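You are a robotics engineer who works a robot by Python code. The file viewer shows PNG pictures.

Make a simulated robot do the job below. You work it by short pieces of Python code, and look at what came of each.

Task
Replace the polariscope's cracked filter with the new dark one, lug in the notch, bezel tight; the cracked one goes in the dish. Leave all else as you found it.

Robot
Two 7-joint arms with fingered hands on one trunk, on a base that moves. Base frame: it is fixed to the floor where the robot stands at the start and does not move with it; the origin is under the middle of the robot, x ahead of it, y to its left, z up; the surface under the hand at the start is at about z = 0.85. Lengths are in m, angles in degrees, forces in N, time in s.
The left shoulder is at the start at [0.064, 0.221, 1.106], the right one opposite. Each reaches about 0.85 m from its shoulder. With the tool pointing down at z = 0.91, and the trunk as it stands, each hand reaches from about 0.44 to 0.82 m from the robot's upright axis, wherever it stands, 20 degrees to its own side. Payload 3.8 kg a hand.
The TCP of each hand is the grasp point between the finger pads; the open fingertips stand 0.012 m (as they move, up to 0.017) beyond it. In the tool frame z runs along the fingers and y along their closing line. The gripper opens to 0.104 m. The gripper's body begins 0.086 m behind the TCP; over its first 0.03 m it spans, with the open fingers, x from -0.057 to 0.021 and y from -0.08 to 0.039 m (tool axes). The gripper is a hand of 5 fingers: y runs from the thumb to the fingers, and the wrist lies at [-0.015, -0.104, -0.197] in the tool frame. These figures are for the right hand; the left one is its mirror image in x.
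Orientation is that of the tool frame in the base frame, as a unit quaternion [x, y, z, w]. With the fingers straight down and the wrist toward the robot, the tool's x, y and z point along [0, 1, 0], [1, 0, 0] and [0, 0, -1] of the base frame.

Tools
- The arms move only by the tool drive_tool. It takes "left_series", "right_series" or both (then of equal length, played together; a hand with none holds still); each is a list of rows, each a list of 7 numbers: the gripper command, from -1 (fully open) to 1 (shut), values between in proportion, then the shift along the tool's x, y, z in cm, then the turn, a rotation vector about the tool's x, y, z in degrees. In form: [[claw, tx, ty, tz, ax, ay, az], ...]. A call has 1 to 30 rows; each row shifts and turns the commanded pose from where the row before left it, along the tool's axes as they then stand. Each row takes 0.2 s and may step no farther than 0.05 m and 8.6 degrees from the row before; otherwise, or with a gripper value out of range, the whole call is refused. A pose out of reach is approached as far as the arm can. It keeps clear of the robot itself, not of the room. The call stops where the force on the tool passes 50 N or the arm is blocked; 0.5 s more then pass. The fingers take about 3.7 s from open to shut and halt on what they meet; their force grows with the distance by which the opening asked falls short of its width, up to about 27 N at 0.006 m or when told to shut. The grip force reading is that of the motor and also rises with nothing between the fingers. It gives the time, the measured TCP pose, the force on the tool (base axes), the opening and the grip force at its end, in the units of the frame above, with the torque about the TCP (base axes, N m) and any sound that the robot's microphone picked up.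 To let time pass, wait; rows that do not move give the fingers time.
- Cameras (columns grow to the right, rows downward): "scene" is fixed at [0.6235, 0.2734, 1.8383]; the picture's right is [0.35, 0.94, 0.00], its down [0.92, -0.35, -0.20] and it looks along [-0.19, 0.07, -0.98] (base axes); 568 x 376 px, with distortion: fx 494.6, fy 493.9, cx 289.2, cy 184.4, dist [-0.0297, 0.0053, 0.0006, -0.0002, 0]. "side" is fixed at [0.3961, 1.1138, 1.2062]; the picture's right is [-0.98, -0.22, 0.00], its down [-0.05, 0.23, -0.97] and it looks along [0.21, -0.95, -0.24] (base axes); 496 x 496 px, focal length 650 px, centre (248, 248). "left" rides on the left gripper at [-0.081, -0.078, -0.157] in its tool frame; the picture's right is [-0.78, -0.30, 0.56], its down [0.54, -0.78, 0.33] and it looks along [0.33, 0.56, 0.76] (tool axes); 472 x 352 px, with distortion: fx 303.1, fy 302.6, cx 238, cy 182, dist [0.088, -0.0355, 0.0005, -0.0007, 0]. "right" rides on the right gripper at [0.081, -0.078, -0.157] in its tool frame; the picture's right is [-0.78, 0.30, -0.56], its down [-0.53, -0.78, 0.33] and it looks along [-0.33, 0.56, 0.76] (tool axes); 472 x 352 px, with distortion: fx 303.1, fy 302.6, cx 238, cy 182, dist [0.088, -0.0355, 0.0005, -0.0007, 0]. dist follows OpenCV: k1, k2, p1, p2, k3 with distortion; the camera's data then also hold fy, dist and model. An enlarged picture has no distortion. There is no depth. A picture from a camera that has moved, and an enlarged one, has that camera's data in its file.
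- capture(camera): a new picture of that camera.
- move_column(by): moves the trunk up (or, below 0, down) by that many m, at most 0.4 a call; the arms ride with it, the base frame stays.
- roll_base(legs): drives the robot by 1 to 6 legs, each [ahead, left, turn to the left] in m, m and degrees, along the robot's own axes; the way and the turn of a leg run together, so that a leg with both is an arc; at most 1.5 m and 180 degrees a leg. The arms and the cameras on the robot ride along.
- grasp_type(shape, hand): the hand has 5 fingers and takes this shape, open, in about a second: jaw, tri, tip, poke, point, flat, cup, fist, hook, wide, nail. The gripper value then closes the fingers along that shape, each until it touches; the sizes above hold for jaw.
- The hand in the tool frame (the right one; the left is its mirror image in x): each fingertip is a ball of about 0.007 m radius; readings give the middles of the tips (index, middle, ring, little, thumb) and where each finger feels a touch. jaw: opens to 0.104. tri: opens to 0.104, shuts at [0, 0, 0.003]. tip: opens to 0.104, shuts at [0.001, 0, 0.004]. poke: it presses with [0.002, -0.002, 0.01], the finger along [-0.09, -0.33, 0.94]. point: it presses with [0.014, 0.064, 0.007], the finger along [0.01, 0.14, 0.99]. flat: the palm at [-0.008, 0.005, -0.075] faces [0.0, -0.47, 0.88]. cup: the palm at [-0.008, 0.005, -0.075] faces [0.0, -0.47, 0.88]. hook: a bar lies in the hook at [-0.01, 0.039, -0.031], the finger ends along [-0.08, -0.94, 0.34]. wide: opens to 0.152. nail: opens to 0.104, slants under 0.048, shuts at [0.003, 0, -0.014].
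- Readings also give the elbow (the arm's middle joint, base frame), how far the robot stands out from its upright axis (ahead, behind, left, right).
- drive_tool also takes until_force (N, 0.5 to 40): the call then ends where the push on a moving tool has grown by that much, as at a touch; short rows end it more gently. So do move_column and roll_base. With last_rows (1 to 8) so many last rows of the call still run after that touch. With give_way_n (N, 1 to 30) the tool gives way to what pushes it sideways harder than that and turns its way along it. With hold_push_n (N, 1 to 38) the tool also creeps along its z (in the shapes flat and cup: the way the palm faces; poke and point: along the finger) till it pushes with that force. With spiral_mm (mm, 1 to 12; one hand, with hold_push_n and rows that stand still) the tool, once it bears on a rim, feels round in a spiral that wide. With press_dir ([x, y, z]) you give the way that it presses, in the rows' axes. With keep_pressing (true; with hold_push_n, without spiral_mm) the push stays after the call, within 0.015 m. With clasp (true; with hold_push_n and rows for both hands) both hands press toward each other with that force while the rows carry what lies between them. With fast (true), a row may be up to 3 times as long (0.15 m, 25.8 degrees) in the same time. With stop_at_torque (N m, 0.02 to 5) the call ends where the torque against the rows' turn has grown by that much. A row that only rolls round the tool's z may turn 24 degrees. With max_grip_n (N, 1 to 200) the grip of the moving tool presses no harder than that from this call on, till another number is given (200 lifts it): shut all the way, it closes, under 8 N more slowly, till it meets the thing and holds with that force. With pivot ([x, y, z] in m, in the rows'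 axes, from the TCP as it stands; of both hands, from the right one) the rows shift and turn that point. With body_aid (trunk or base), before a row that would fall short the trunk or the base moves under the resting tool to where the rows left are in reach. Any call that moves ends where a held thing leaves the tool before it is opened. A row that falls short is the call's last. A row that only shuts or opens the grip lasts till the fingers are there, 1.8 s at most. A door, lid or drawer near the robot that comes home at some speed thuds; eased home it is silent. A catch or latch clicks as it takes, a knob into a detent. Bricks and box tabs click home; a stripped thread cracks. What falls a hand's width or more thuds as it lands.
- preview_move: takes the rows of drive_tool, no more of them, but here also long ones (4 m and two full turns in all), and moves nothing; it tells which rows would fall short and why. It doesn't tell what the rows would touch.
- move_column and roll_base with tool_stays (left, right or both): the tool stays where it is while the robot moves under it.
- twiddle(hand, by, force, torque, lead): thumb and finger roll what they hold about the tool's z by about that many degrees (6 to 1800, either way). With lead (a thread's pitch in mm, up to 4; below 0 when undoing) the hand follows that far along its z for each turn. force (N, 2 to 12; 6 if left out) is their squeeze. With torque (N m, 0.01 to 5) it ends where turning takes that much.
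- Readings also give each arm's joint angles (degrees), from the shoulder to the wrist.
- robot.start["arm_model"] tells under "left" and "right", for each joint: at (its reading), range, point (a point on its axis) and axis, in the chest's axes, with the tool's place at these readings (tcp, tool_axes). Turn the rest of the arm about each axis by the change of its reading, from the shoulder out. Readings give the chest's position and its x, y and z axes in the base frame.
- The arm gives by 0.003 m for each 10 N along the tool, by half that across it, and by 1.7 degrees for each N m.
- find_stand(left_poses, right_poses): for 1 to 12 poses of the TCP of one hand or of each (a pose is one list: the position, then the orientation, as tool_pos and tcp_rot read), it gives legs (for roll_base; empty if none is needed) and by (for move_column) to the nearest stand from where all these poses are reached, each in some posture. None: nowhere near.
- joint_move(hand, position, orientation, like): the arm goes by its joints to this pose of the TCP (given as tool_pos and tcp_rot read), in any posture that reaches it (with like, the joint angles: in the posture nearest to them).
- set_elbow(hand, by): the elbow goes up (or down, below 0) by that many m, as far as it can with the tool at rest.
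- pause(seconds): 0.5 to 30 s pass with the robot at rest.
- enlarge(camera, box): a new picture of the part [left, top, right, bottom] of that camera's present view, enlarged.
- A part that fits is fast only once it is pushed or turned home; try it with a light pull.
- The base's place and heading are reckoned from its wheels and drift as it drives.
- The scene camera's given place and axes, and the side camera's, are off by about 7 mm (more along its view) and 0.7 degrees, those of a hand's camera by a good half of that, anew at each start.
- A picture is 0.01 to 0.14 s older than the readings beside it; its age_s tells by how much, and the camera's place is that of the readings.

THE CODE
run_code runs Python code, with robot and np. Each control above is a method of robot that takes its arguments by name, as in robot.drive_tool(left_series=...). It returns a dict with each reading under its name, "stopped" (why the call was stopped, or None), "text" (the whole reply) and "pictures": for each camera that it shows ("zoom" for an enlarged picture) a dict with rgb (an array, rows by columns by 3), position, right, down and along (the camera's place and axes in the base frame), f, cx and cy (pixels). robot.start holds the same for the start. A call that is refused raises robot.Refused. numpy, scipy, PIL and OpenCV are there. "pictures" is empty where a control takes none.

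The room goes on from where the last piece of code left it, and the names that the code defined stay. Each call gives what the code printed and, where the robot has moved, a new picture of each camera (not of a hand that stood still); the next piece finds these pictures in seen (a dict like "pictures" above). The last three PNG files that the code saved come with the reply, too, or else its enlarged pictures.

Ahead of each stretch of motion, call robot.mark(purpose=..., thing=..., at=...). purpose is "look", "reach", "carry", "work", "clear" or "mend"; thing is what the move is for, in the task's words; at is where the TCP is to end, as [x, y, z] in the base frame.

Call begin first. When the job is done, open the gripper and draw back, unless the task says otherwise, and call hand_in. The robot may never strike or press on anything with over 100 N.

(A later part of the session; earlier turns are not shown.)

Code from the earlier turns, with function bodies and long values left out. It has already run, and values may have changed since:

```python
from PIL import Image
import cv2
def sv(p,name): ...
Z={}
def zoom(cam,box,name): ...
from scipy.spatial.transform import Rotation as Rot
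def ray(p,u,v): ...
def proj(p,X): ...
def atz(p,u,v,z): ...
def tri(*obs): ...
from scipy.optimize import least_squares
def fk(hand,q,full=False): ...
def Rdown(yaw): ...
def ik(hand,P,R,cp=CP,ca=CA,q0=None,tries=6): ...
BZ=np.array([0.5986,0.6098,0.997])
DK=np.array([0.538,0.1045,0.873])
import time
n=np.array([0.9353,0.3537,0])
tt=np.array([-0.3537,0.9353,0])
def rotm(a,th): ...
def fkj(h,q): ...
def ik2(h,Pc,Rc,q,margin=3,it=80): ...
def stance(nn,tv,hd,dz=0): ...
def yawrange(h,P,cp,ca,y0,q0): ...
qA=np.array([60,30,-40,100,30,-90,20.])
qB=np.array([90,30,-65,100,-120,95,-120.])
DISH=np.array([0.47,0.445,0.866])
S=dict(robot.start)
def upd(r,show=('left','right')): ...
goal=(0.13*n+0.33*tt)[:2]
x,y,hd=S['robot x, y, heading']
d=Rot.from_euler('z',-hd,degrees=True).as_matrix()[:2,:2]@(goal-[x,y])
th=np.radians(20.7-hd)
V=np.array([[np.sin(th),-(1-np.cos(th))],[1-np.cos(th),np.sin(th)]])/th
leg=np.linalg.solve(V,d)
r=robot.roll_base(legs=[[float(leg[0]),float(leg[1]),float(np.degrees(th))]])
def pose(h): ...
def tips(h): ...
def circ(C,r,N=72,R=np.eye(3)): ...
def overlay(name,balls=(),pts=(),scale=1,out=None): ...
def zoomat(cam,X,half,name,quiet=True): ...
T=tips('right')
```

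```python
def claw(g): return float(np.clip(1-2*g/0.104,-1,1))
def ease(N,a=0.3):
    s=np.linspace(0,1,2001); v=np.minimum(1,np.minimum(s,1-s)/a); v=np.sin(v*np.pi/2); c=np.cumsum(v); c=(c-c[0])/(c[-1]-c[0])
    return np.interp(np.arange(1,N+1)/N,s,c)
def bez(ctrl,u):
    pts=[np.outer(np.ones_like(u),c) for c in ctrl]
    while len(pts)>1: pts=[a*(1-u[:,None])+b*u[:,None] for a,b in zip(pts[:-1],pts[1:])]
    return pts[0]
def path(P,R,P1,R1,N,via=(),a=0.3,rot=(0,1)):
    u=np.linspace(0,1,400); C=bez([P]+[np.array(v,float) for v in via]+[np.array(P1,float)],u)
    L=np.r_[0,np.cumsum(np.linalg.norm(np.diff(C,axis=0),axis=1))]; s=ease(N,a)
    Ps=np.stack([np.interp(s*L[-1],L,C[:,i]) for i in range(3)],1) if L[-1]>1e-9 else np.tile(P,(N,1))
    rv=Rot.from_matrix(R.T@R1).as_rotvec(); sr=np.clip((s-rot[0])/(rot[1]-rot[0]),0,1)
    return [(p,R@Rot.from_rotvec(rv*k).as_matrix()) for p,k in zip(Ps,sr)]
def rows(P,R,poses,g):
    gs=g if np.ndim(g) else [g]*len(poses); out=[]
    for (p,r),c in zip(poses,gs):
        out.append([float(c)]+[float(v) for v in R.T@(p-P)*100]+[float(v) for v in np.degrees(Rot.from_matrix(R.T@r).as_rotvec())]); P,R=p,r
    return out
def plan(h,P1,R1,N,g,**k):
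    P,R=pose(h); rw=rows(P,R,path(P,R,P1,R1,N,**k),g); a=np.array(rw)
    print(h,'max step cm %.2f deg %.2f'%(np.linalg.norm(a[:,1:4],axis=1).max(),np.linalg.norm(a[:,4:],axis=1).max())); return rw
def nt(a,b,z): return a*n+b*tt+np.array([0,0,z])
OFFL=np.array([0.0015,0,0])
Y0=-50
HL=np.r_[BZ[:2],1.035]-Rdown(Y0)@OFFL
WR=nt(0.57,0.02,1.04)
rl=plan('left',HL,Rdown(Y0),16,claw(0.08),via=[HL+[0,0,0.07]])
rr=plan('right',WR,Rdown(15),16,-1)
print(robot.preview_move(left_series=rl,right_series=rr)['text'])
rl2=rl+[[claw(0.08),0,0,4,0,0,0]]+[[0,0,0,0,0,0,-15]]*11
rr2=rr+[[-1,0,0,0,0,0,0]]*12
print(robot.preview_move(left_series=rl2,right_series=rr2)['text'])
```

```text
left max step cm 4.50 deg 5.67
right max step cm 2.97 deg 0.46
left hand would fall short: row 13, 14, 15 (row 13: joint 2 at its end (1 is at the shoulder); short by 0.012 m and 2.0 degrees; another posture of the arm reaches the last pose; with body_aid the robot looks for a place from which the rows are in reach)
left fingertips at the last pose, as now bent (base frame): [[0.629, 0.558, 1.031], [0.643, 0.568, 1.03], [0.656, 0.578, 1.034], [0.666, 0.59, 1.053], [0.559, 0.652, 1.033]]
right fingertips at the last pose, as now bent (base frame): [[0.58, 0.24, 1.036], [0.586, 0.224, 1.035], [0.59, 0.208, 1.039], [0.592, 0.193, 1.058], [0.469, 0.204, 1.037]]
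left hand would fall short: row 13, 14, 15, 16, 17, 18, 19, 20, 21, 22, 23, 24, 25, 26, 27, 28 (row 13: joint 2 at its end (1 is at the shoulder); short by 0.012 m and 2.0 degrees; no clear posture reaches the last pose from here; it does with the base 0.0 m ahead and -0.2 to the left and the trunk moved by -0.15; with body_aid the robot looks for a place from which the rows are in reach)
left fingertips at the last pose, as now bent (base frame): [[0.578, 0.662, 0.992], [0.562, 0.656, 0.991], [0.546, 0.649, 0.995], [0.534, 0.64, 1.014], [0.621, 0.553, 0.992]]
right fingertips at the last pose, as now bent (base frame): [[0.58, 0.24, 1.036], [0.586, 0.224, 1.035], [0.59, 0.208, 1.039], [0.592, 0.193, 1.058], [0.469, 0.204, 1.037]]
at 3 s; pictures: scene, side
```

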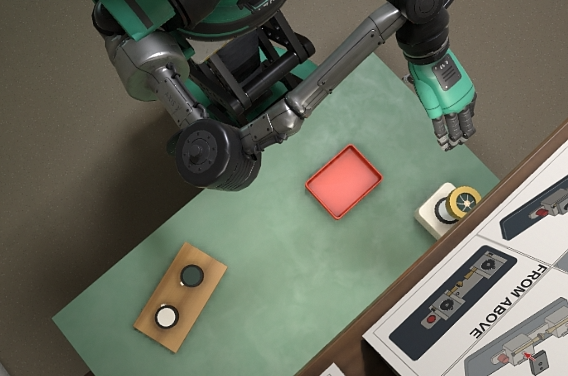

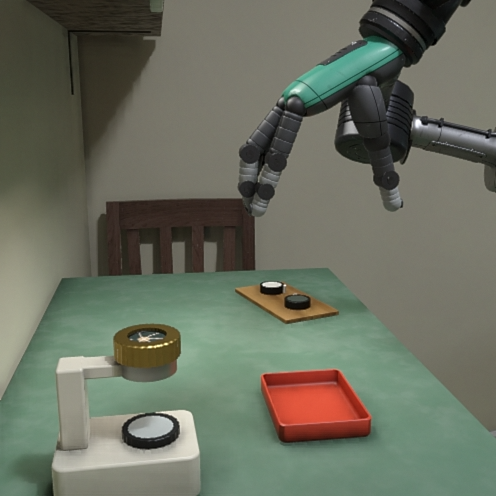

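```python
def chest(): return np.array(S['chest position']),np.array(S['chest axes']).T
def short(t): return [l[:230] for l in t.split('\n') if 'fingertips' not in l]
for y0 in(-50,-30):
  HL=np.r_[BZ[:2],1.035]-Rdown(y0)@OFFL
  for via,rot in [([HL+[0,0,0.07]],(0.5,1)),([nt(0.7,0.75,1.03),HL+[0,0,0.07]],(0.5,1)),([nt(0.6,0.7,0.98),HL+[0,0,0.07]],(0.5,1))]:
    rl=plan('left',HL,Rdown(y0),20,claw(0.08),via=via,rot=rot); rr=plan('right',WR,Rdown(15),20,-1)
    rl2=rl+[[claw(0.08),0,0,4,0,0,0]]+[[0,0,0,0,0,0,-15]]*9; rr2=rr+[[-1,0,0,0,0,0,0]]*10
    print(y0,short(robot.preview_move(left_series=rl2,right_series=rr2)['text']))
cp,ca=chest()
for y in(-50,-30,0,30,60,90):
    q,ok=ik2('left',ca.T@(BZ-cp),ca.T@Rdown(y),qA); print(y,ok,q.round(),(cp+ca@fkj('left',q)[3][3]))
```

```text
left max step cm 3.60 deg 9.07
right max step cm 2.38 deg 0.37
-50 ['left hand would fall short: row 17, 18, 19, 20, 21, 22, 23, 24, 25, 26, 27, 28, 29, 30 (row 17: joint 2 at its end (1 is at the shoulder); short by 0.025 m and 6.0 degrees; the last pose is in reach with the trunk moved by 0.05 m;']
left max step cm 3.74 deg 9.07
right max step cm 2.38 deg 0.37
-50 ['left hand would fall short: row 17, 18, 19, 20, 21, 22, 23, 24, 25, 26, 27, 28, 29, 30 (row 17: joint 2 at its end (1 is at the shoulder); short by 0.029 m and 7.0 degrees; the last pose is in reach with the trunk moved by 0.05 m;']
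left max step cm 3.64 deg 9.07
right max step cm 2.38 deg 0.37
-50 ['left hand would fall short: row 17, 18, 19, 20, 21, 22, 23, 24, 25, 26, 27, 28, 29, 30 (row 17: joint 2 at its end (1 is at the shoulder); short by 0.02 m and 5.0 degrees; the last pose is in reach with the trunk moved by 0.05 m; ']
left max step cm 3.61 deg 6.51
right max step cm 2.38 deg 0.37
-30 ['left hand would fall short: row 17, 18, 19, 20, 21, 22, 23, 24, 25, 26, 27, 28, 29, 30 (row 17: joint 2 at its end (1 is at the shoulder); short by 0.015 m and 3.0 degrees; no clear posture reaches the last pose from here; it does']
left max step cm 3.74 deg 6.51
right max step cm 2.38 deg 0.37
-30 ['left hand would fall short: row 17, 18, 19, 20, 21, 22, 23, 24, 25, 26, 27, 28, 29, 30 (row 17: joint 2 at its end (1 is at the shoulder); short by 0.016 m and 3.0 degrees; no clear posture reaches the last pose from here; it does']
left max step cm 3.65 deg 6.51
right max step cm 2.38 deg 0.37
-30 ['left hand would fall short: row 17, 18, 19, 20, 21, 22, 23, 24, 25, 26, 27, 28, 29, 30 (row 17: joint 2 at its end (1 is at the shoulder); short by 0.008 m and 2.0 degrees; no clear posture reaches the last pose from here; it does']
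-50 True [ 85.  10. -37.  59.  69. -90. -36.] [0.2476 0.7188 1.0497]
-30 True [ 81.  12. -37.  71.  57. -88. -12.] [0.237  0.7269 1.0266]
0 True [ 77.  11. -38.  80.  37. -93.  19.] [0.2369 0.717  1.0106]
30 True [  79.    5.  -41.   79.   19. -103.   46.] [0.2513 0.6893 1.0149]
60 True [  91.    2.  -57.   66.   26. -112.   78.] [0.2683 0.6775 1.0698]
90 True [ 110.   -8.  -89.   39.   60. -111.  107.] [0.279  0.6231 1.1509]
at 3 s; pictures: scene, side
```

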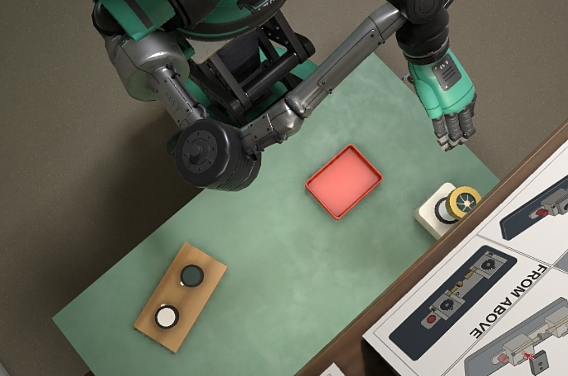

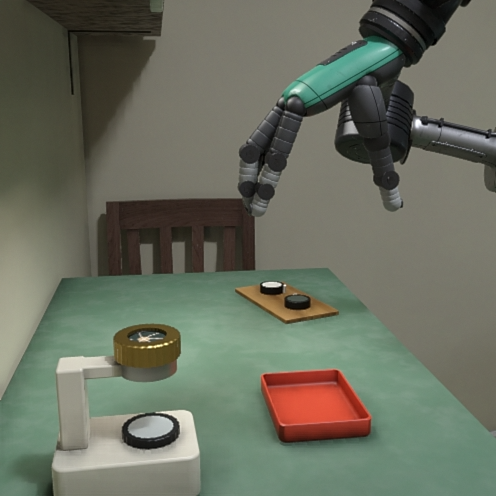

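```python
def sweep(h,q1,N=11):
    cp,ca=chest(); q0=np.array(S[h+'_joint angles'])
    for s in np.linspace(0,1,N):
        P,R,J,Pp=fkj(h,q0+(q1-q0)*s); P=cp+ca@P; W=cp+ca@Pp[5]; E=cp+ca@Pp[3]
        f=lambda X:np.array([X@n,X@tt,X[2]]).round(3)
        print('  %.1f'%s,'tcp',f(P),'wrist',f(W),'elbow',f(E),'z',f((ca@R)[:,2]))
Y0=-50
HL=np.r_[BZ[:2],1.045]-Rdown(Y0)@OFFL
qL1,ok=ik2('left',ca.T@(HL-cp),ca.T@Rdown(Y0),[80,25,-30,59,75,-85,-30]); print(qL1.round(),ok); sweep('left',qL1)
qR1,ok=ik2('right',ca.T@(WR-cp),ca.T@Rdown(15),[50,40,-30,120,30,-100,50]); print(qR1.round(),ok); sweep('right',qR1)
```

```text
[ 92.  10. -39.  55.  73. -92. -34.] True
  0.0 tcp [0.48  0.816 1.112] wrist [0.376 0.832 1.309] elbow [0.201 0.835 1.03 ] z [-0.001 -0.002 -1.   ]
  0.1 tcp [0.505 0.825 1.076] wrist [0.401 0.873 1.268] elbow [0.217 0.825 0.999] z [ 0.004 -0.147 -0.989]
  0.2 tcp [0.54  0.817 1.041] wrist [0.439 0.897 1.223] elbow [0.243 0.81  0.973] z [-0.002 -0.274 -0.962]
  0.3 tcp [0.582 0.791 1.01 ] wrist [0.488 0.9   1.181] elbow [0.275 0.792 0.954] z [-0.022 -0.374 -0.927]
  0.4 tcp [0.628 0.747 0.989] wrist [0.546 0.881 1.149] elbow [0.313 0.769 0.945] z [-0.056 -0.439 -0.897]
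  0.5 tcp [0.673 0.689 0.979] wrist [0.607 0.84  1.131] elbow [0.353 0.744 0.945] z [-0.098 -0.465 -0.88 ]
  0.6 tcp [0.711 0.621 0.981] wrist [0.664 0.78  1.131] elbow [0.393 0.715 0.956] z [-0.137 -0.448 -0.884]
  0.7 tcp [0.74  0.548 0.991] wrist [0.71  0.707 1.146] elbow [0.428 0.684 0.977] z [-0.159 -0.388 -0.908]
  0.8 tcp [0.759 0.476 1.007] wrist [0.741 0.625 1.173] elbow [0.458 0.651 1.007] z [-0.149 -0.289 -0.946]
  0.9 tcp [0.769 0.411 1.025] wrist [0.755 0.542 1.206] elbow [0.479 0.616 1.044] z [-0.097 -0.157 -0.983]
  1.0 tcp [0.774 0.358 1.045] wrist [0.754 0.462 1.242] elbow [0.491 0.582 1.085] z [ 0. -0. -1.]
[  44.   59.    4.  132.   62. -111.   39.] True
  0.0 tcp [0.628 0.38  1.114] wrist [0.523 0.365 1.311] elbow [0.485 0.072 1.167] z [-0.001 -0.002 -1.   ]
  0.1 tcp [0.579 0.455 1.135] wrist [0.537 0.322 1.31 ] elbow [0.485 0.047 1.136] z [-0.294  0.53  -0.795]
  0.2 tcp [0.533 0.484 1.223] wrist [0.548 0.276 1.304] elbow [0.48  0.022 1.106] z [-0.522  0.822 -0.227]
  0.3 tcp [0.526 0.447 1.337] wrist [0.554 0.229 1.295] elbow [ 0.47  -0.003  1.077] z [-0.474  0.756  0.45 ]
  0.4 tcp [0.567 0.357 1.425] wrist [0.556 0.184 1.284] elbow [ 0.455 -0.026  1.052] z [-0.128  0.411  0.903]
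  0.5 tcp [0.637 0.245 1.451] wrist [0.551 0.141 1.272] elbow [ 0.435 -0.049  1.03 ] z [ 0.362 -0.004  0.932]
  0.6 tcp [0.704 0.145 1.408] wrist [0.541 0.103 1.26 ] elbow [ 0.412 -0.071  1.012] z [ 0.772 -0.288  0.567]
  0.7 tcp [0.74  0.076 1.316] wrist [0.526 0.07  1.25 ] elbow [ 0.387 -0.091  0.999] z [ 0.934 -0.357  0.001]
  0.8 tcp [0.728 0.042 1.207] wrist [0.508 0.044 1.243] elbow [ 0.359 -0.11   0.993] z [ 0.804 -0.257 -0.537]
  0.9 tcp [0.668 0.03  1.108] wrist [0.486 0.026 1.239] elbow [ 0.332 -0.127  0.991] z [ 0.449 -0.103 -0.887]
  1.0 tcp [0.57 0.02 1.04] wrist [0.465 0.016 1.237] elbow [ 0.306 -0.142  0.996] z [ 0.  0. -1.]
at 3 s; pictures: none, as the robot has not moved
```

```python
robot.mark(purpose='clear',thing='polariscope',at=WR.tolist())
upd(robot.drive_tool(right_series=plan('right',WR,Rdown(15),11,-1)),['right'])
Y0=-45
HL=np.r_[BZ[:2],1.06]-Rdown(Y0)@OFFL
robot.mark(purpose='reach',thing='bezel',at=[0.599,0.610,0.996])
upd(robot.grasp_type(shape='tri',hand='left'),['left']); print(S['left_fingertips'])
cp,ca=chest()
qL1,ok=ik2('left',ca.T@(HL-cp),ca.T@Rdown(Y0),[80,25,-30,59,75,-85,-30]); print(qL1.round(),ok)
upd(robot.joint_move(hand='left',position=HL.tolist(),orientation=Rot.from_matrix(Rdown(Y0)).as_quat().tolist(),like=qL1.tolist()))
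T=tips('left')
zoomat('side',BZ+[0,0,0.035],85,'s6'); overlay('s6',T,[circ(BZ,0.029)],scale=2)
zoomat('scene',BZ+[0,0,0.035],55,'c6'); overlay('c6',T,[circ(BZ,0.029)],scale=2)
zoomat('left',BZ+[0,0,0.0],80,'l6'); overlay('l6',T,[circ(BZ,0.029)],scale=2)
```

```text
right max step cm 4.32 deg 0.67
t 5.4 stopped: None
  right pos [0.5272, 0.2178, 1.0383] yaw 15.3 z [-0.003  0.002 -1.   ] F [-0.2, -0.1, 0.0] M [-0.02, 0.0, 0.01] gap 0.104 grip 0.1 q [102.7, 89.3, -65.4, 131.3, -99.7, 84.7, -132.8]
   right joints allow a turn about the tool's z of : [270.0, -30.0]
t 6.3 stopped: None
  left pos [0.161, 0.9321, 1.1124] yaw 20.8 z [ 0.  0. -1.] F [0.6, 0.9, 0.4] M [0.0, -0.01, 0.03] gap 0.1021 grip 0.0 q [2.4, 70.3, 65.0, 113.8, 84.1, -111.5, 6.2]
[[-0.0085, 0.058, 0.0036], [0.0085, 0.0587, 0.004], [0.0245, -0.0078, -0.0515], [0.0369, -0.0084, -0.0571], [-0.0005, -0.0586, 0.0024]]
[ 93.  10. -39.  57.  71. -92. -28.] True
t 10.6 stopped: None
  left pos [0.5979, 0.6085, 1.0587] yaw -45.0 z [-0.004 -0.002 -1.   ] F [-0.1, 0.0, -0.8] M [-0.02, 0.04, 0.01] gap 0.1021 grip 0.1 q [93.2, 9.8, -38.4, 56.2, 70.6, -92.5, -28.7]
  right pos [0.5275, 0.2188, 1.0393] yaw 15.1 z [-0.003 -0.    -1.   ] F [0.0, 0.1, -0.4] M [-0.02, -0.01, -0.01] gap 0.104 grip 0.1 q [102.6, 89.4, -65.4, 131.3, -99.8, 84.7, -132.8]
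at 11 s; pictures: scene, right, left, side, s6.png, c6.png, l6.png
```

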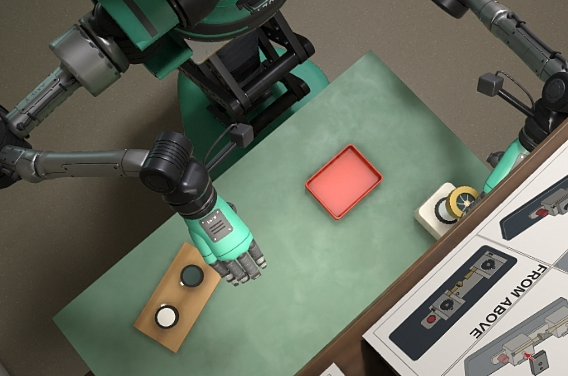

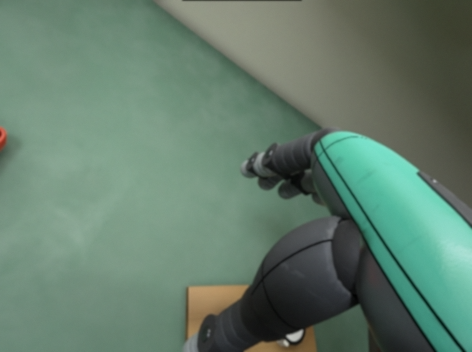

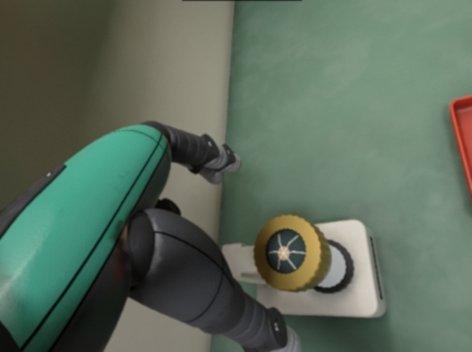

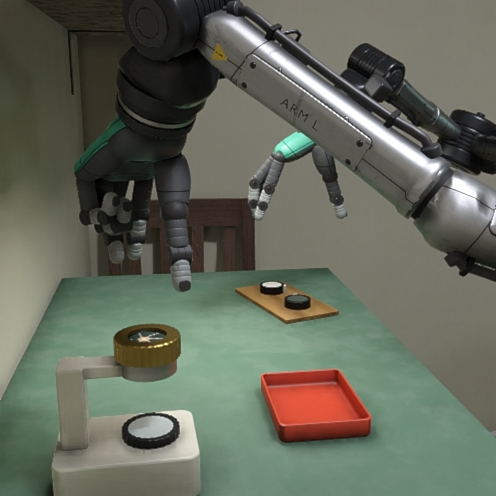

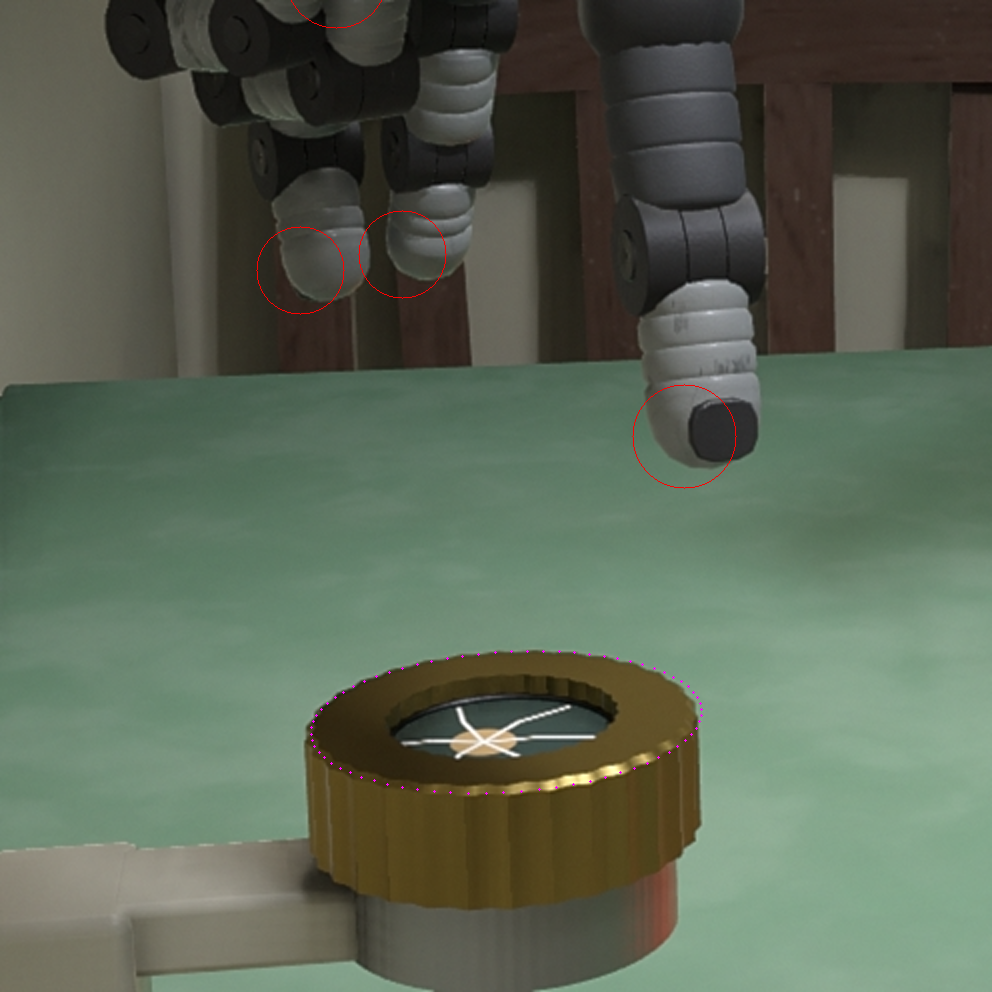

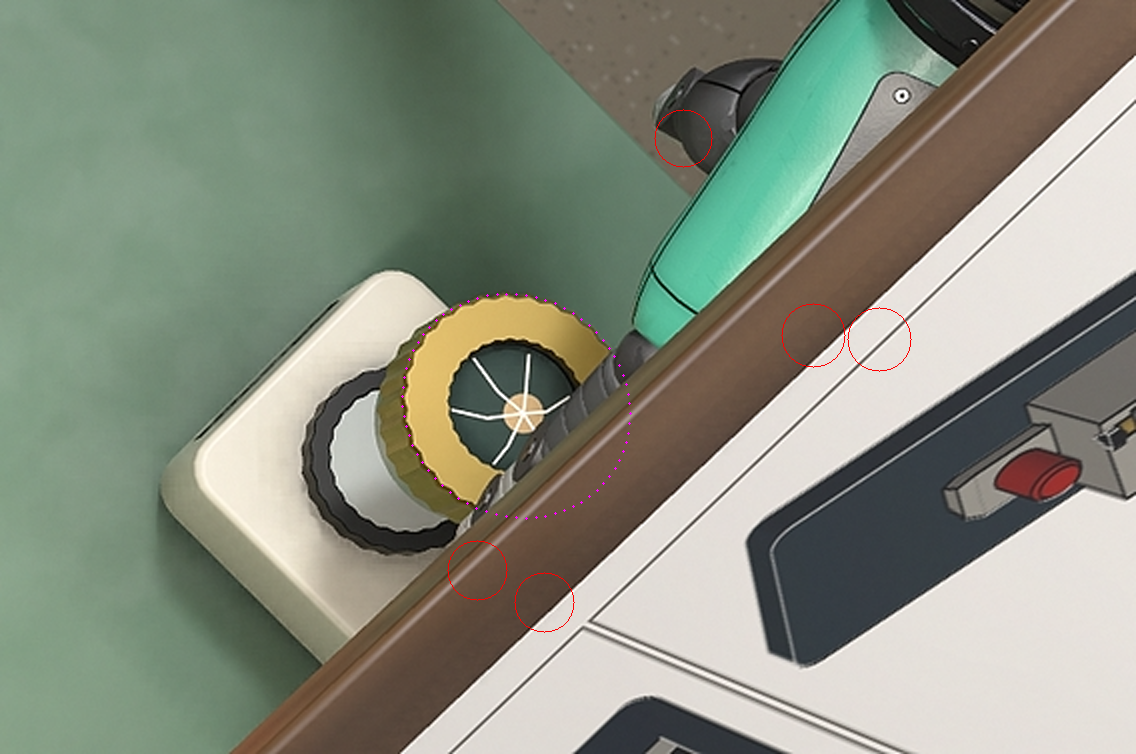

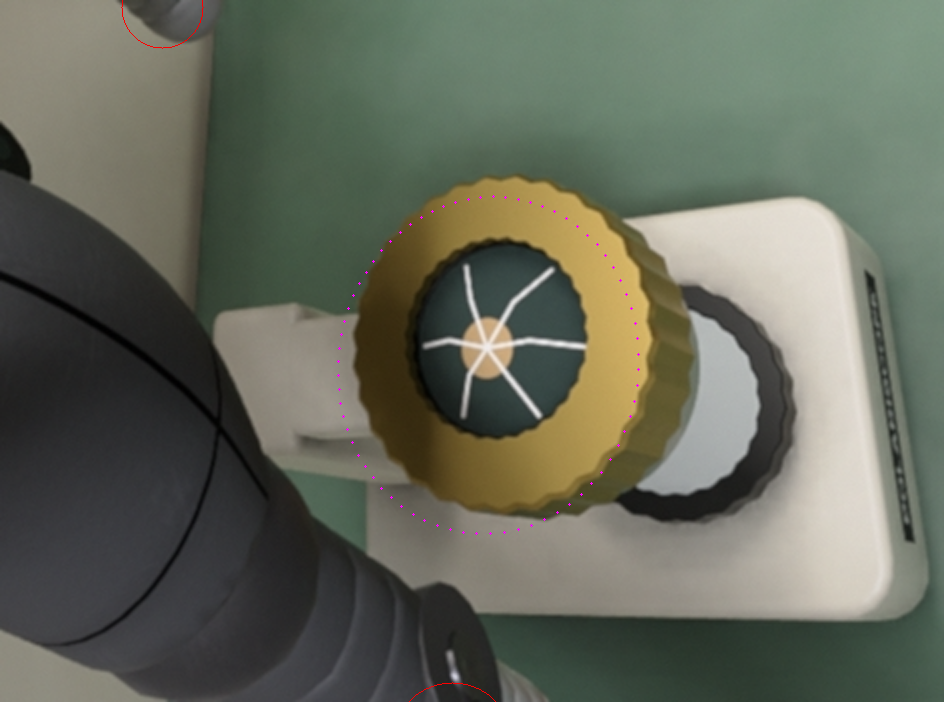

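```python
T6=T.copy(); PL6=pose('left')
zoomat('left',T[:2].mean(0),30,'l7'); overlay('l7',T,scale=2)
zoomat('left',T[4],30,'l8'); overlay('l8',T,scale=2)
for k in('s6','c6','l7','l8'): print(k,(proj(Z[k],T[[0,1,4]])*2).round(1).tolist())
TR6=tips('right')
zoomat('side',TR6[[0,4]].mean(0),60,'s7'); overlay('s7',TR6,scale=2); print((proj(Z['s7'],TR6)*2).round(1).tolist())
print(S['text'])
```

```text
s6 [[402.2, 254.3], [300.0, 270.4], [683.6, 435.7]]
c6 [[477.3, 569.8], [543.6, 602.4], [683.2, 138.0]]
l7 [[577.1, 288.5], [376.6, 427.9], [1135.1, 2350.0]]
l8 [[-89.0, -1480.3], [-291.9, -1339.3], [475.8, 606.1]]
[[155.0, 515.2], [143.8, 499.5], [139.0, 458.2], [144.0, 333.1], [837.3, 489.2]]
time: 10.6
left_tool_pos: [0.5979, 0.6085, 1.0587]
left_tcp_rot: [0.924, 0.383, -0.002, 0.0]
left_contact_force: [-0.1, 0.0, -0.8]
left_moment: [-0.02, 0.04, 0.01]
left_finger_gap: 0.1021
left_finger_force: 0.1
left_shape: tri
left_fingertips: [[-0.0085, 0.058, 0.0036], [0.0085, 0.0587, 0.004], [0.0252, -0.0069, -0.0547], [0.0365, -0.0097, -0.0612], [0.0001, -0.0603, 0.0021]]
left_joint angles: [93.2, 9.8, -38.4, 56.2, 70.6, -92.5, -28.7]
left_elbow: [0.2519, 0.7182, 1.0901]
right_tool_pos: [0.5275, 0.2188, 1.0393]
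right_tcp_rot: [0.608, 0.794, -0.001, -0.001]
right_contact_force: [0.0, 0.1, -0.4]
right_moment: [-0.02, -0.01, -0.01]
right_finger_gap: 0.104
right_finger_force: 0.1
right_shape: jaw
right_fingertips: [[0.0065, 0.0577, 0.0034], [-0.0106, 0.0587, 0.0039], [-0.0285, 0.0586, -0.0001], [-0.0438, 0.0569, -0.0198], [0.0002, -0.0595, 0.0014]]
right_joint angles: [102.6, 89.4, -65.4, 131.3, -99.8, 84.7, -132.8]
right_elbow: [0.2773, -0.0875, 1.1195]
trunk travel left (down, up): [-0.188, 0.269]
robot x, y, heading: [0.0116, 0.3558, 21.1]
stands out: [0.707, 0.379, 0.33, 0.58]
chest position: [0.0345, 0.3638, 1.1123]
chest axes: [[0.9181, 0.3484, -0.1888], [-0.3548, 0.9349, 0.0001], [0.1766, 0.0669, 0.982]]
at 11 s; pictures: l7.png, l8.png, s7.png
```

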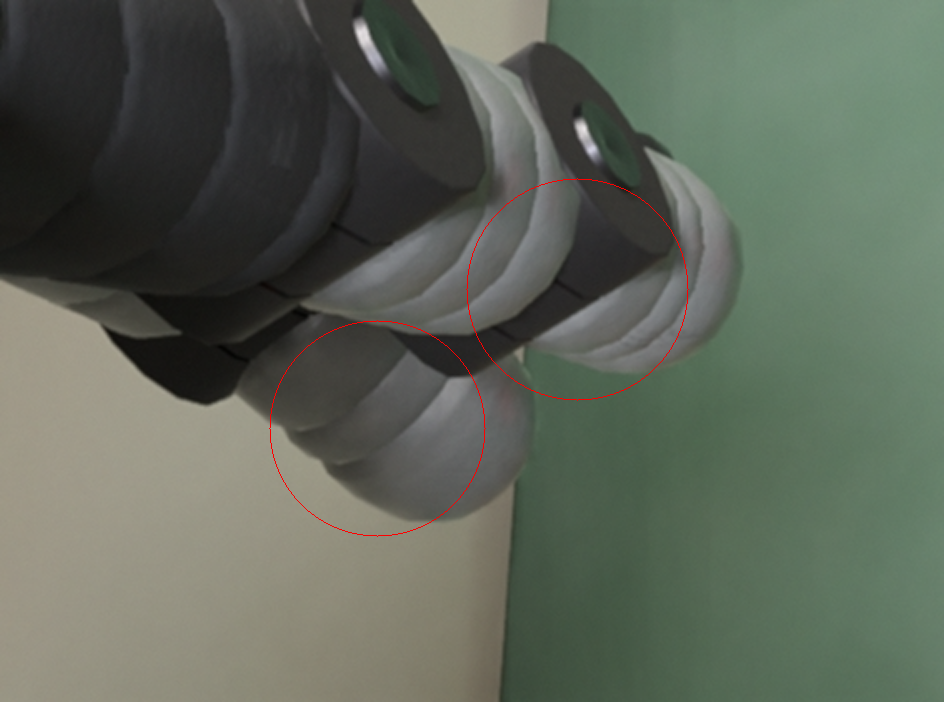

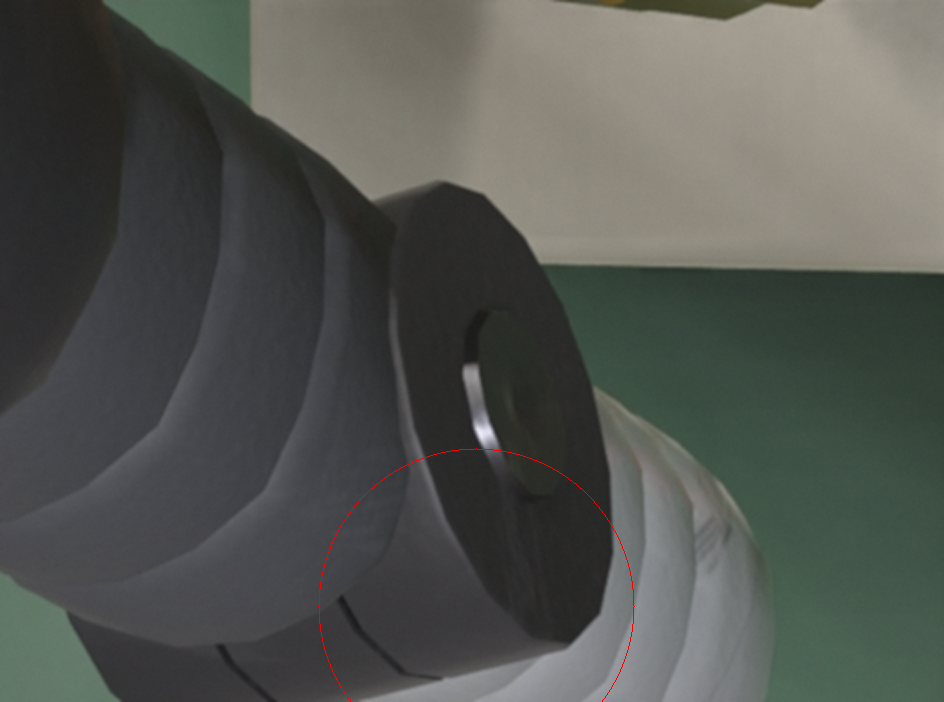

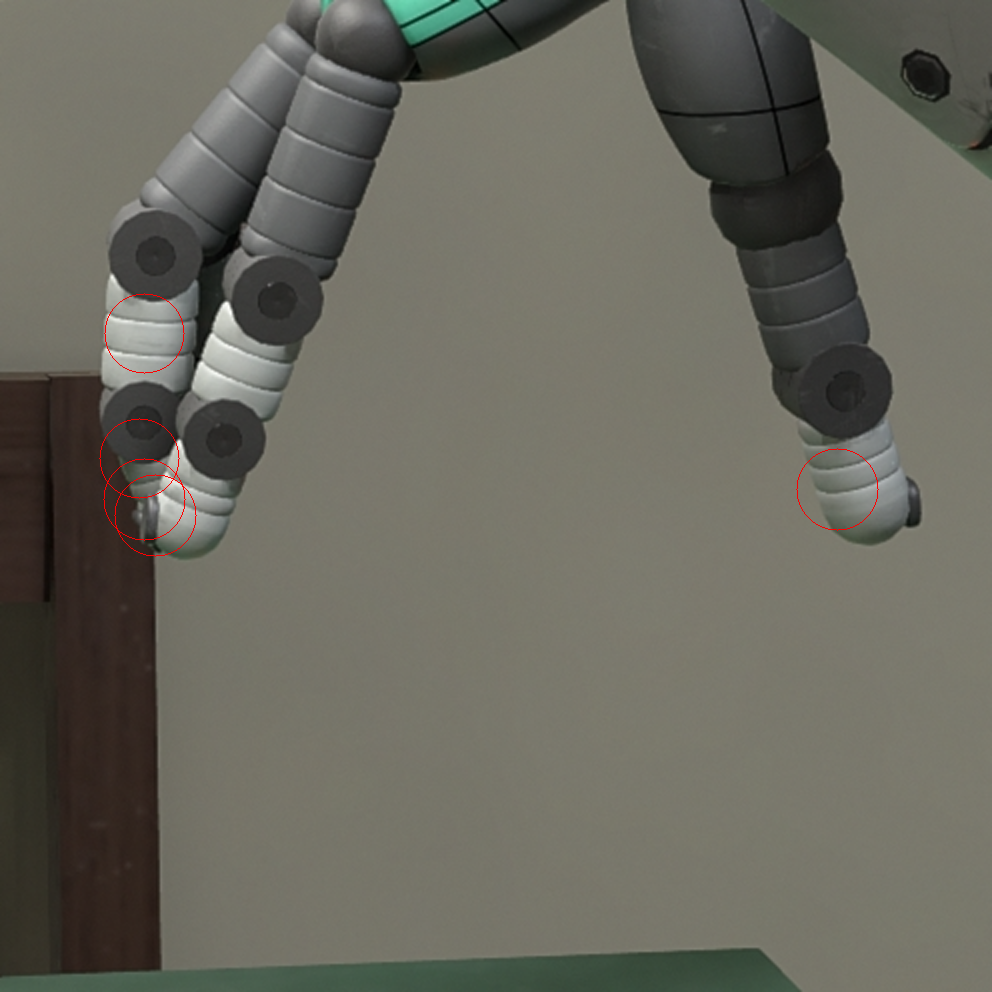

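```python
def corr(p,c):
    q=dict(p); A=np.array([p['right'],p['down'],p['along']],float).T
    q['position']=np.array(p['position'])+A@c[:3]; B=A@Rot.from_rotvec(c[3:]).as_matrix()
    q['right'],q['down'],q['along']=B.T; return q
def res_pt(p,X,uv):
    d=(X-p['position'])@p['along']; return (proj(p,X)[0]-np.array(uv))*d/p['f']
h2=lambda *a:np.array(a)/2-0.25
obs=[('side','s6',T6[0],h2(428,238),.0007),('side','s6',T6[1],h2(325,257),.0007),('side','s6',T6[4],h2(704,415),.0007),
('scene','c6',T6[4],h2(683,112),.0015),
('left','l7',T6[0],h2(636,268),.0007),('left','l7',T6[1],h2(432,418),.0007),('left','l8',T6[4],h2(598,618),.001),
('side','s6',None,proj(Z['s6'],BZ)[0],.0003),('scene','c6',None,proj(Z['c6'],BZ)[0],.0005),('left','l6',None,proj(Z['l6'],BZ)[0]+[7.7,-10.7],.0003)]
cams=['side','scene','left']; pri={'side':[.005,.005,.008]+[.009]*3,'scene':[.005,.005,.008]+[.009]*3,'left':[.003,.003,.004]+[.005]*3}
def f(x):
    C={c:x[3+6*i:9+6*i] for i,c in enumerate(cams)}
    r=[res_pt(corr(Z[nm],C[c]),X if X is not None else x[:3],uv)/s for c,nm,X,uv,s in obs]
    return np.concatenate(r+[C[c]/pri[c] for c in cams])
sol=least_squares(f,np.r_[BZ,np.zeros(18)],x_scale=0.001,diff_step=None)
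print(sol.x[:3],sol.x[:3]-BZ,np.sqrt(np.diag(np.linalg.inv(sol.jac.T@sol.jac)))[:3]); print(sol.x[3:].reshape(3,6)); print(sol.fun.round(1))
CC={c:sol.x[3+6*i:9+6*i] for i,c in enumerate(cams)}; BL=sol.x[:3].copy()
G=np.r_[BL[:2],BL[2]-0.001]
rl=plan('left',G,Rdown(Y0),6,claw(0.072))
print(short(robot.preview_move(left_series=rl+[[0,0,0,0,0,0,-10]]*15)['text']))
print(short(robot.preview_move(left_series=rl+[[0,0,0,0,0,0,10]]*5)['text']))
```

```text
[0.6037 0.6074 0.9926] [ 0.0051 -0.0024 -0.0044] [0.0006 0.0006 0.0009]
[[ 0.0002  0.002  -0.0022 -0.0013 -0.0058  0.0025]
 [-0.0001  0.0018 -0.0013 -0.0034 -0.0017  0.0051]
 [-0.0037  0.0008  0.0026 -0.0006 -0.0007  0.0026]]
[-0.3  0.3  0.  -0.4  0.6  0.3  0.8  0.1  0.2  0.3  0.2 -0.4 -0.9 -0.2 -0.1 -0.1 -0.3 -0.   0.   0.1  0.   0.4 -0.3 -0.1 -0.6  0.3 -0.   0.4 -0.2
 -0.4 -0.2  0.6 -1.2  0.3  0.6 -0.1 -0.1  0.5]
left max step cm 1.43 deg 0.05
['left hand would fall short: row 21 (row 21: the arm is stretched; short by 0.002 m and 6.0 degrees; no clear posture reaches the last pose from here; it does with the base 0.1 m ahead and 0.0 to the left; it does with the tool tur']
['left hand would fall short: row 10, 11 (row 10: the arm is stretched; short by 0.002 m and 7.0 degrees; no clear posture reaches the last pose from here; it does with the base 0.1 m ahead and 0.0 to the left; it does with the tool']
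at 11 s; pictures: scene, side
```

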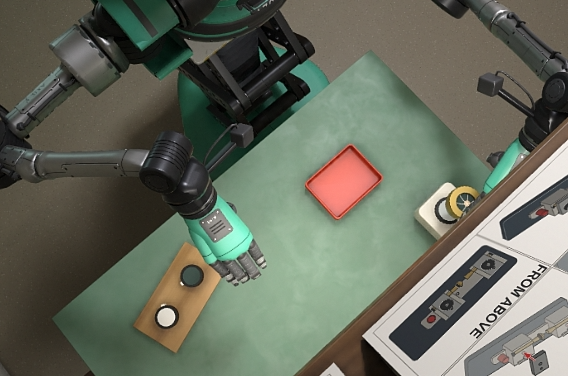

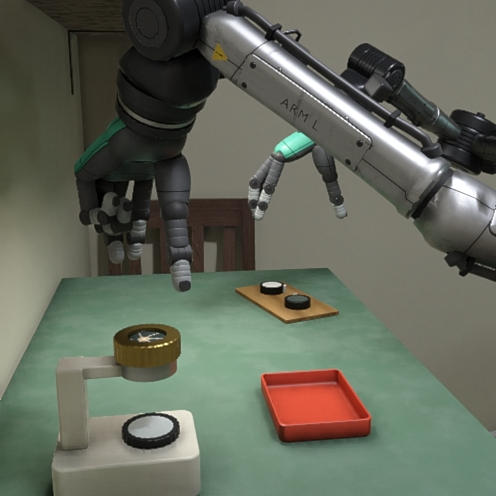

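```python
G=np.r_[BL[:2],0.994]
robot.mark(purpose='reach',thing='bezel',at=G.tolist())
upd(robot.drive_tool(left_series=plan('left',G,Rdown(Y0),7,claw(0.070),via=[G+[0,0,0.03]])),['left']); print(S['left_fingertips'])
def look(cam,X,half,name,balls=(),pts=(),cal=None):
    p=zoomat(cam,X,half,name); c=(cal or CC).get(cam)
    Z[name+'_raw']=p
    if c is not None: Z[name]=corr(p,c)
    overlay(name,balls,pts,scale=2)
T=tips('left')[[0,1,4]]
look('side',BL,60,'s8',T,[circ(BL,0.0287)]); look('left',BL,85,'l9',T,[circ(BL,0.0287)])
```

```text
left max step cm 1.19 deg 0.04
t 12.5 stopped: None
  left pos [0.603, 0.6078, 0.9947] yaw -44.8 z [ 0.009  0.004 -1.   ] F [-0.1, -0.3, 0.1] M [0.02, -0.01, 0.0] gap 0.0722 grip 0.1 q [85.0, 11.5, -39.5, 61.2, 68.3, -87.4, -29.9]
   left joints allow a turn about the tool's z of : [30.0, -140.0]
[[-0.0087, 0.0418, 0.0042], [0.0095, 0.0422, 0.0039], [0.0252, -0.0069, -0.0547], [0.0358, -0.0076, -0.0623], [0.0003, -0.0431, 0.003]]
at 13 s; pictures: scene, left, side, s8.png, l9.png
```

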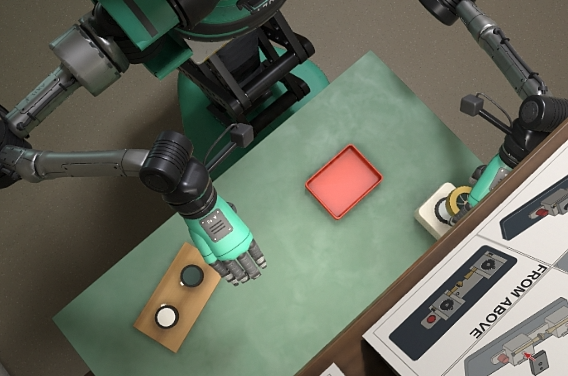

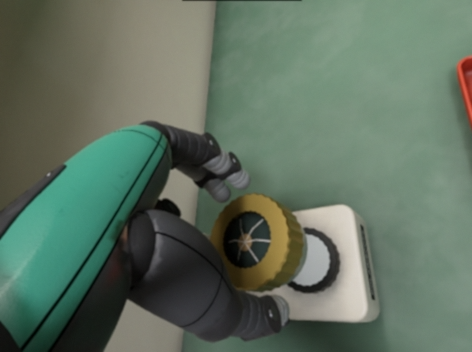

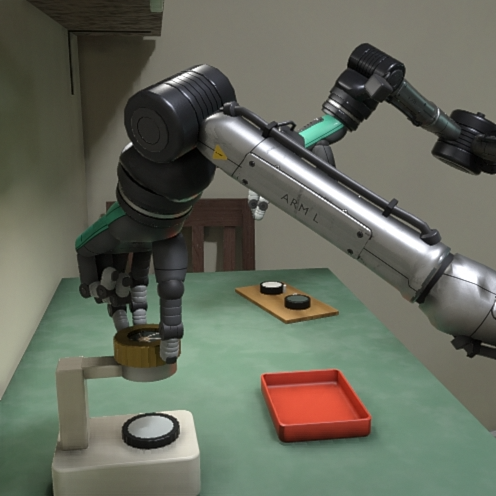

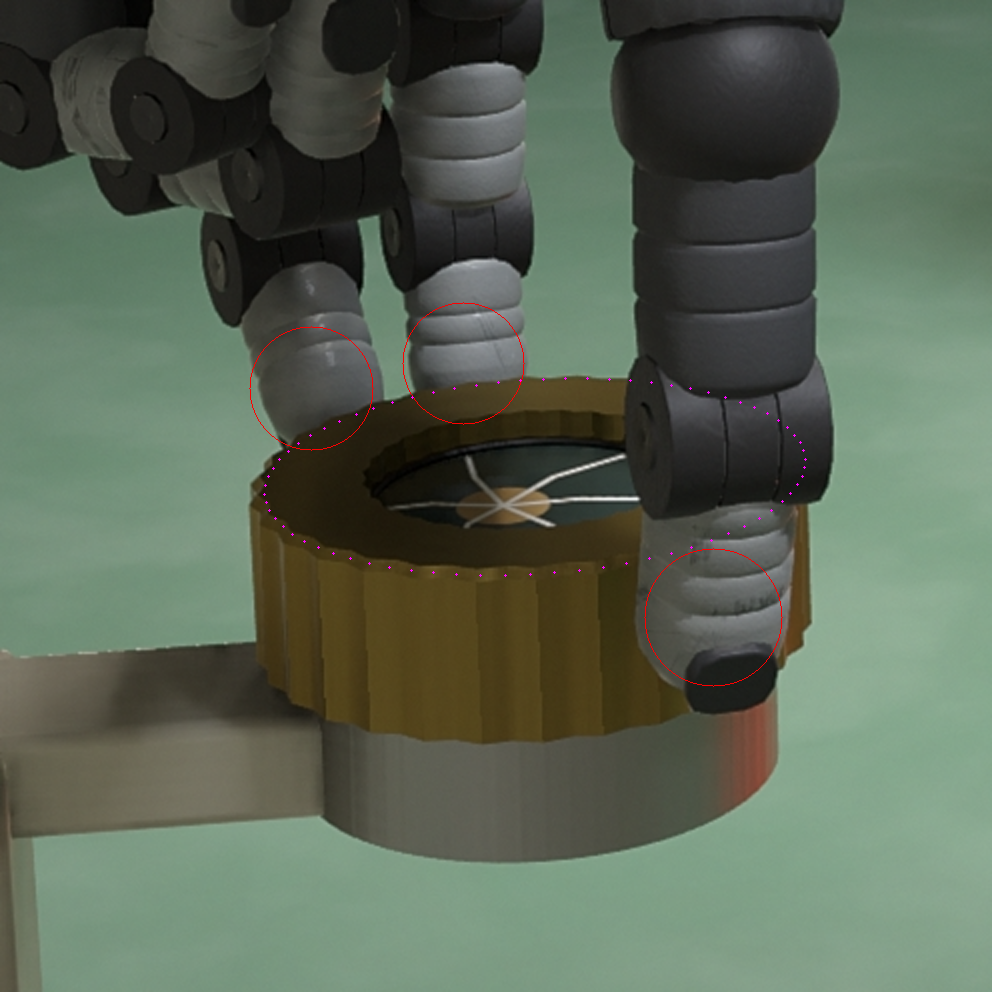

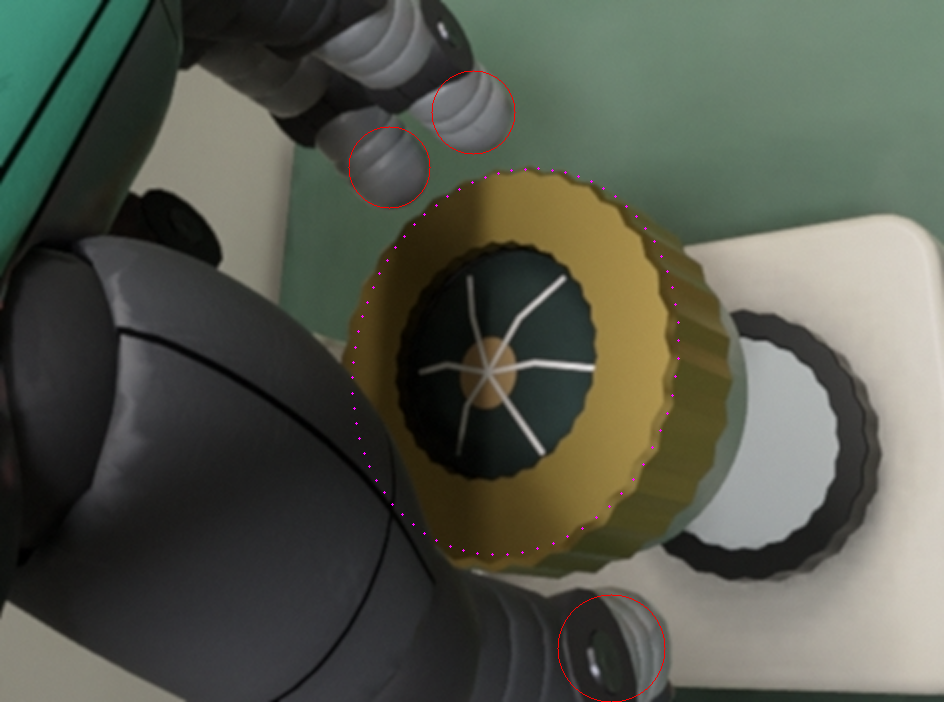

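```python
import re,ast
def pv_tips(h,rw):
    t=robot.preview_move(**{h+'_series':rw})['text']
    l=[x for x in t.split('\n') if x.startswith(h+' fingertips')][0]
    return np.array(ast.literal_eval(l[l.index('[['):]))
def cmdpose(h):
    t0=pv_tips(h,[[0,0,0,0,0,0,0]])
    zy=[(pv_tips(h,[[0]+list(v)+[0,0,0]])-t0).mean(0) for v in([0,0,200],[0,200,0])]
    z=zy[0]/np.linalg.norm(zy[0]); y=zy[1]-z*(z@zy[1]); y/=np.linalg.norm(y); R=np.array([np.cross(y,z),y,z]).T
    return (t0-np.array(S[h+'_fingertips'])@R.T).mean(0),R
t0=time.time(); print(cmdpose('left'),time.time()-t0); print(pose('left'))
```

```text
Traceback (most recent call last):
  File "code17", line 12, in <module>
    t0=time.time(); print(cmdpose('left'),time.time()-t0); print(pose('left'))
                          ~~~~~~~^^^^^^^^
  File "code17", line 9, in cmdpose
    zy=[(pv_tips(h,[[0]+list(v)+[0,0,0]])-t0).mean(0) for v in([0,0,200],[0,200,0])]
         ~~~~~~~^^^^^^^^^^^^^^^^^^^^^^^^^
  File "code17", line 4, in pv_tips
    t=robot.preview_move(**{h+'_series':rw})['text']
      ~~~~~~~~~~~~~~~~~~^^^^^^^^^^^^^^^^^^^^
Refused: 200 is not a number from -150 to 150
at 13 s; pictures: scene, side
```

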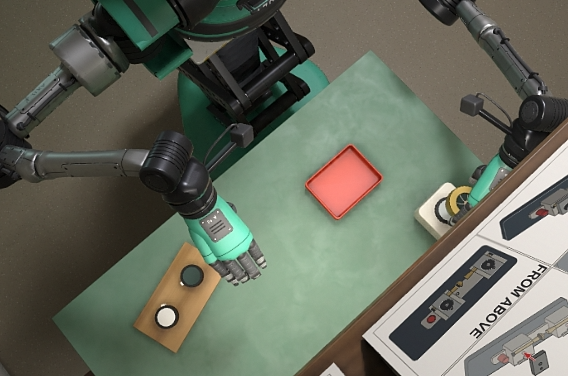

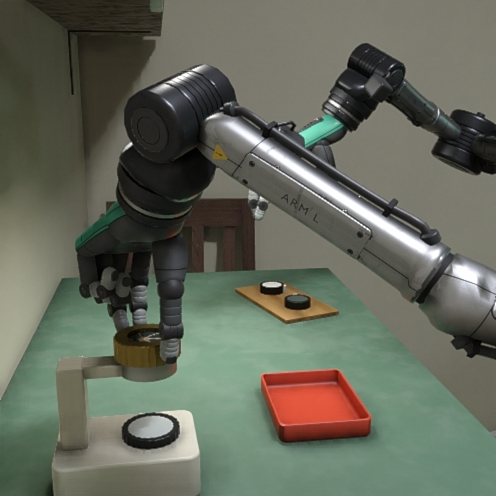

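```python
def cmdpose(h):
    t0=pv_tips(h,[[0,0,0,0,0,0,0]])
    zy=[(pv_tips(h,[[0]+list(v)+[0,0,0]])-t0).mean(0) for v in([0,0,100],[0,100,0])]
    z=zy[0]/np.linalg.norm(zy[0]); y=zy[1]-z*(z@zy[1]); y/=np.linalg.norm(y); R=np.array([np.cross(y,z),y,z]).T
    return (t0-np.array(S[h+'_fingertips'])@R.T).mean(0),R
t0=time.time(); print(cmdpose('left'),time.time()-t0); print(pose('left'))
```

```text
(array([0.6034, 0.6076, 0.9954]), array([[ 0.7074,  0.7068,  0.0038],
       [ 0.7068, -0.7074,  0.0014],
       [ 0.0037,  0.0017, -1.    ]])) 2.0847115516662598
(array([0.603 , 0.6078, 0.9947]), array([[ 0.7049,  0.7093,  0.0092],
       [ 0.7093, -0.7049,  0.0038],
       [ 0.0092,  0.0038, -0.9999]]))
at 13 s; pictures: scene, side
```

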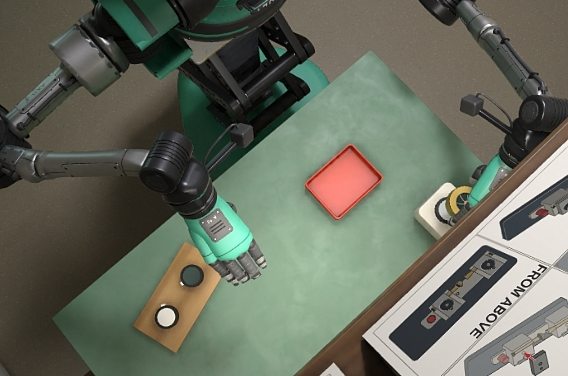

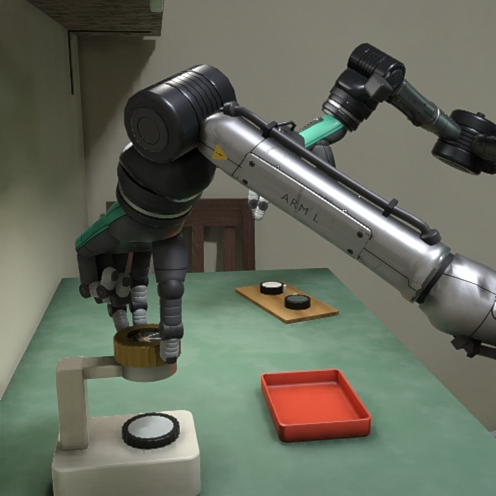

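```python
def plan(h,P1,R1,N,g,**k):
    P,R=cmdpose(h); rw=rows(P,R,path(P,R,P1,R1,N,**k),g); a=np.array(rw)
    print(h,'max step cm %.2f deg %.2f'%(np.linalg.norm(a[:,1:4],axis=1).max(),np.linalg.norm(a[:,4:],axis=1).max())); return rw
BL=np.array([0.6044,0.6083,0.9926])
G=np.r_[BL[:2],0.9885]
upd(robot.drive_tool(left_series=plan('left',G,Rdown(Y0),2,claw(0.067))+[[1,0,0,0,0,0,0]],max_grip_n=20),['left']); print(S['left_fingertips'])
T=tips('left')[[0,1,4]]; print(T-BL)
look('side',BL,60,'s9',T,[circ(BL,0.0293)]); look('left',BL,85,'l10',T,[circ(BL,0.0293)])
```

```text
left max step cm 0.35 deg 0.12
t 15.0 stopped: None
  left pos [0.6054, 0.6089, 0.9875] yaw -44.7 z [-0.003 -0.003 -1.   ] F [2.5, -2.2, -0.7] M [-0.11, -0.05, 0.03] gap 0.0495 grip 20.1 q [84.8, 11.1, -39.5, 59.8, 68.5, -87.0, -30.5]
   left_touch : [[-0.0083, 0.0279, 0.0047], [0.0073, 0.028, 0.0037], None, None, [-0.0019, -0.03, 0.0025]]
   left joints allow a turn about the tool's z of : [30.0, -140.0]
[[-0.0099, 0.0313, 0.0042], [0.0085, 0.032, 0.0035], [0.0251, -0.0075, -0.0626], [0.0359, -0.0071, -0.0683], [0.0006, -0.035, 0.0029]]
[[ 0.0163 -0.0285 -0.0092]
 [ 0.0297 -0.0159 -0.0086]
 [-0.0235  0.0256 -0.008 ]]
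at 15 s; pictures: scene, left, side, s9.png, l10.png
```

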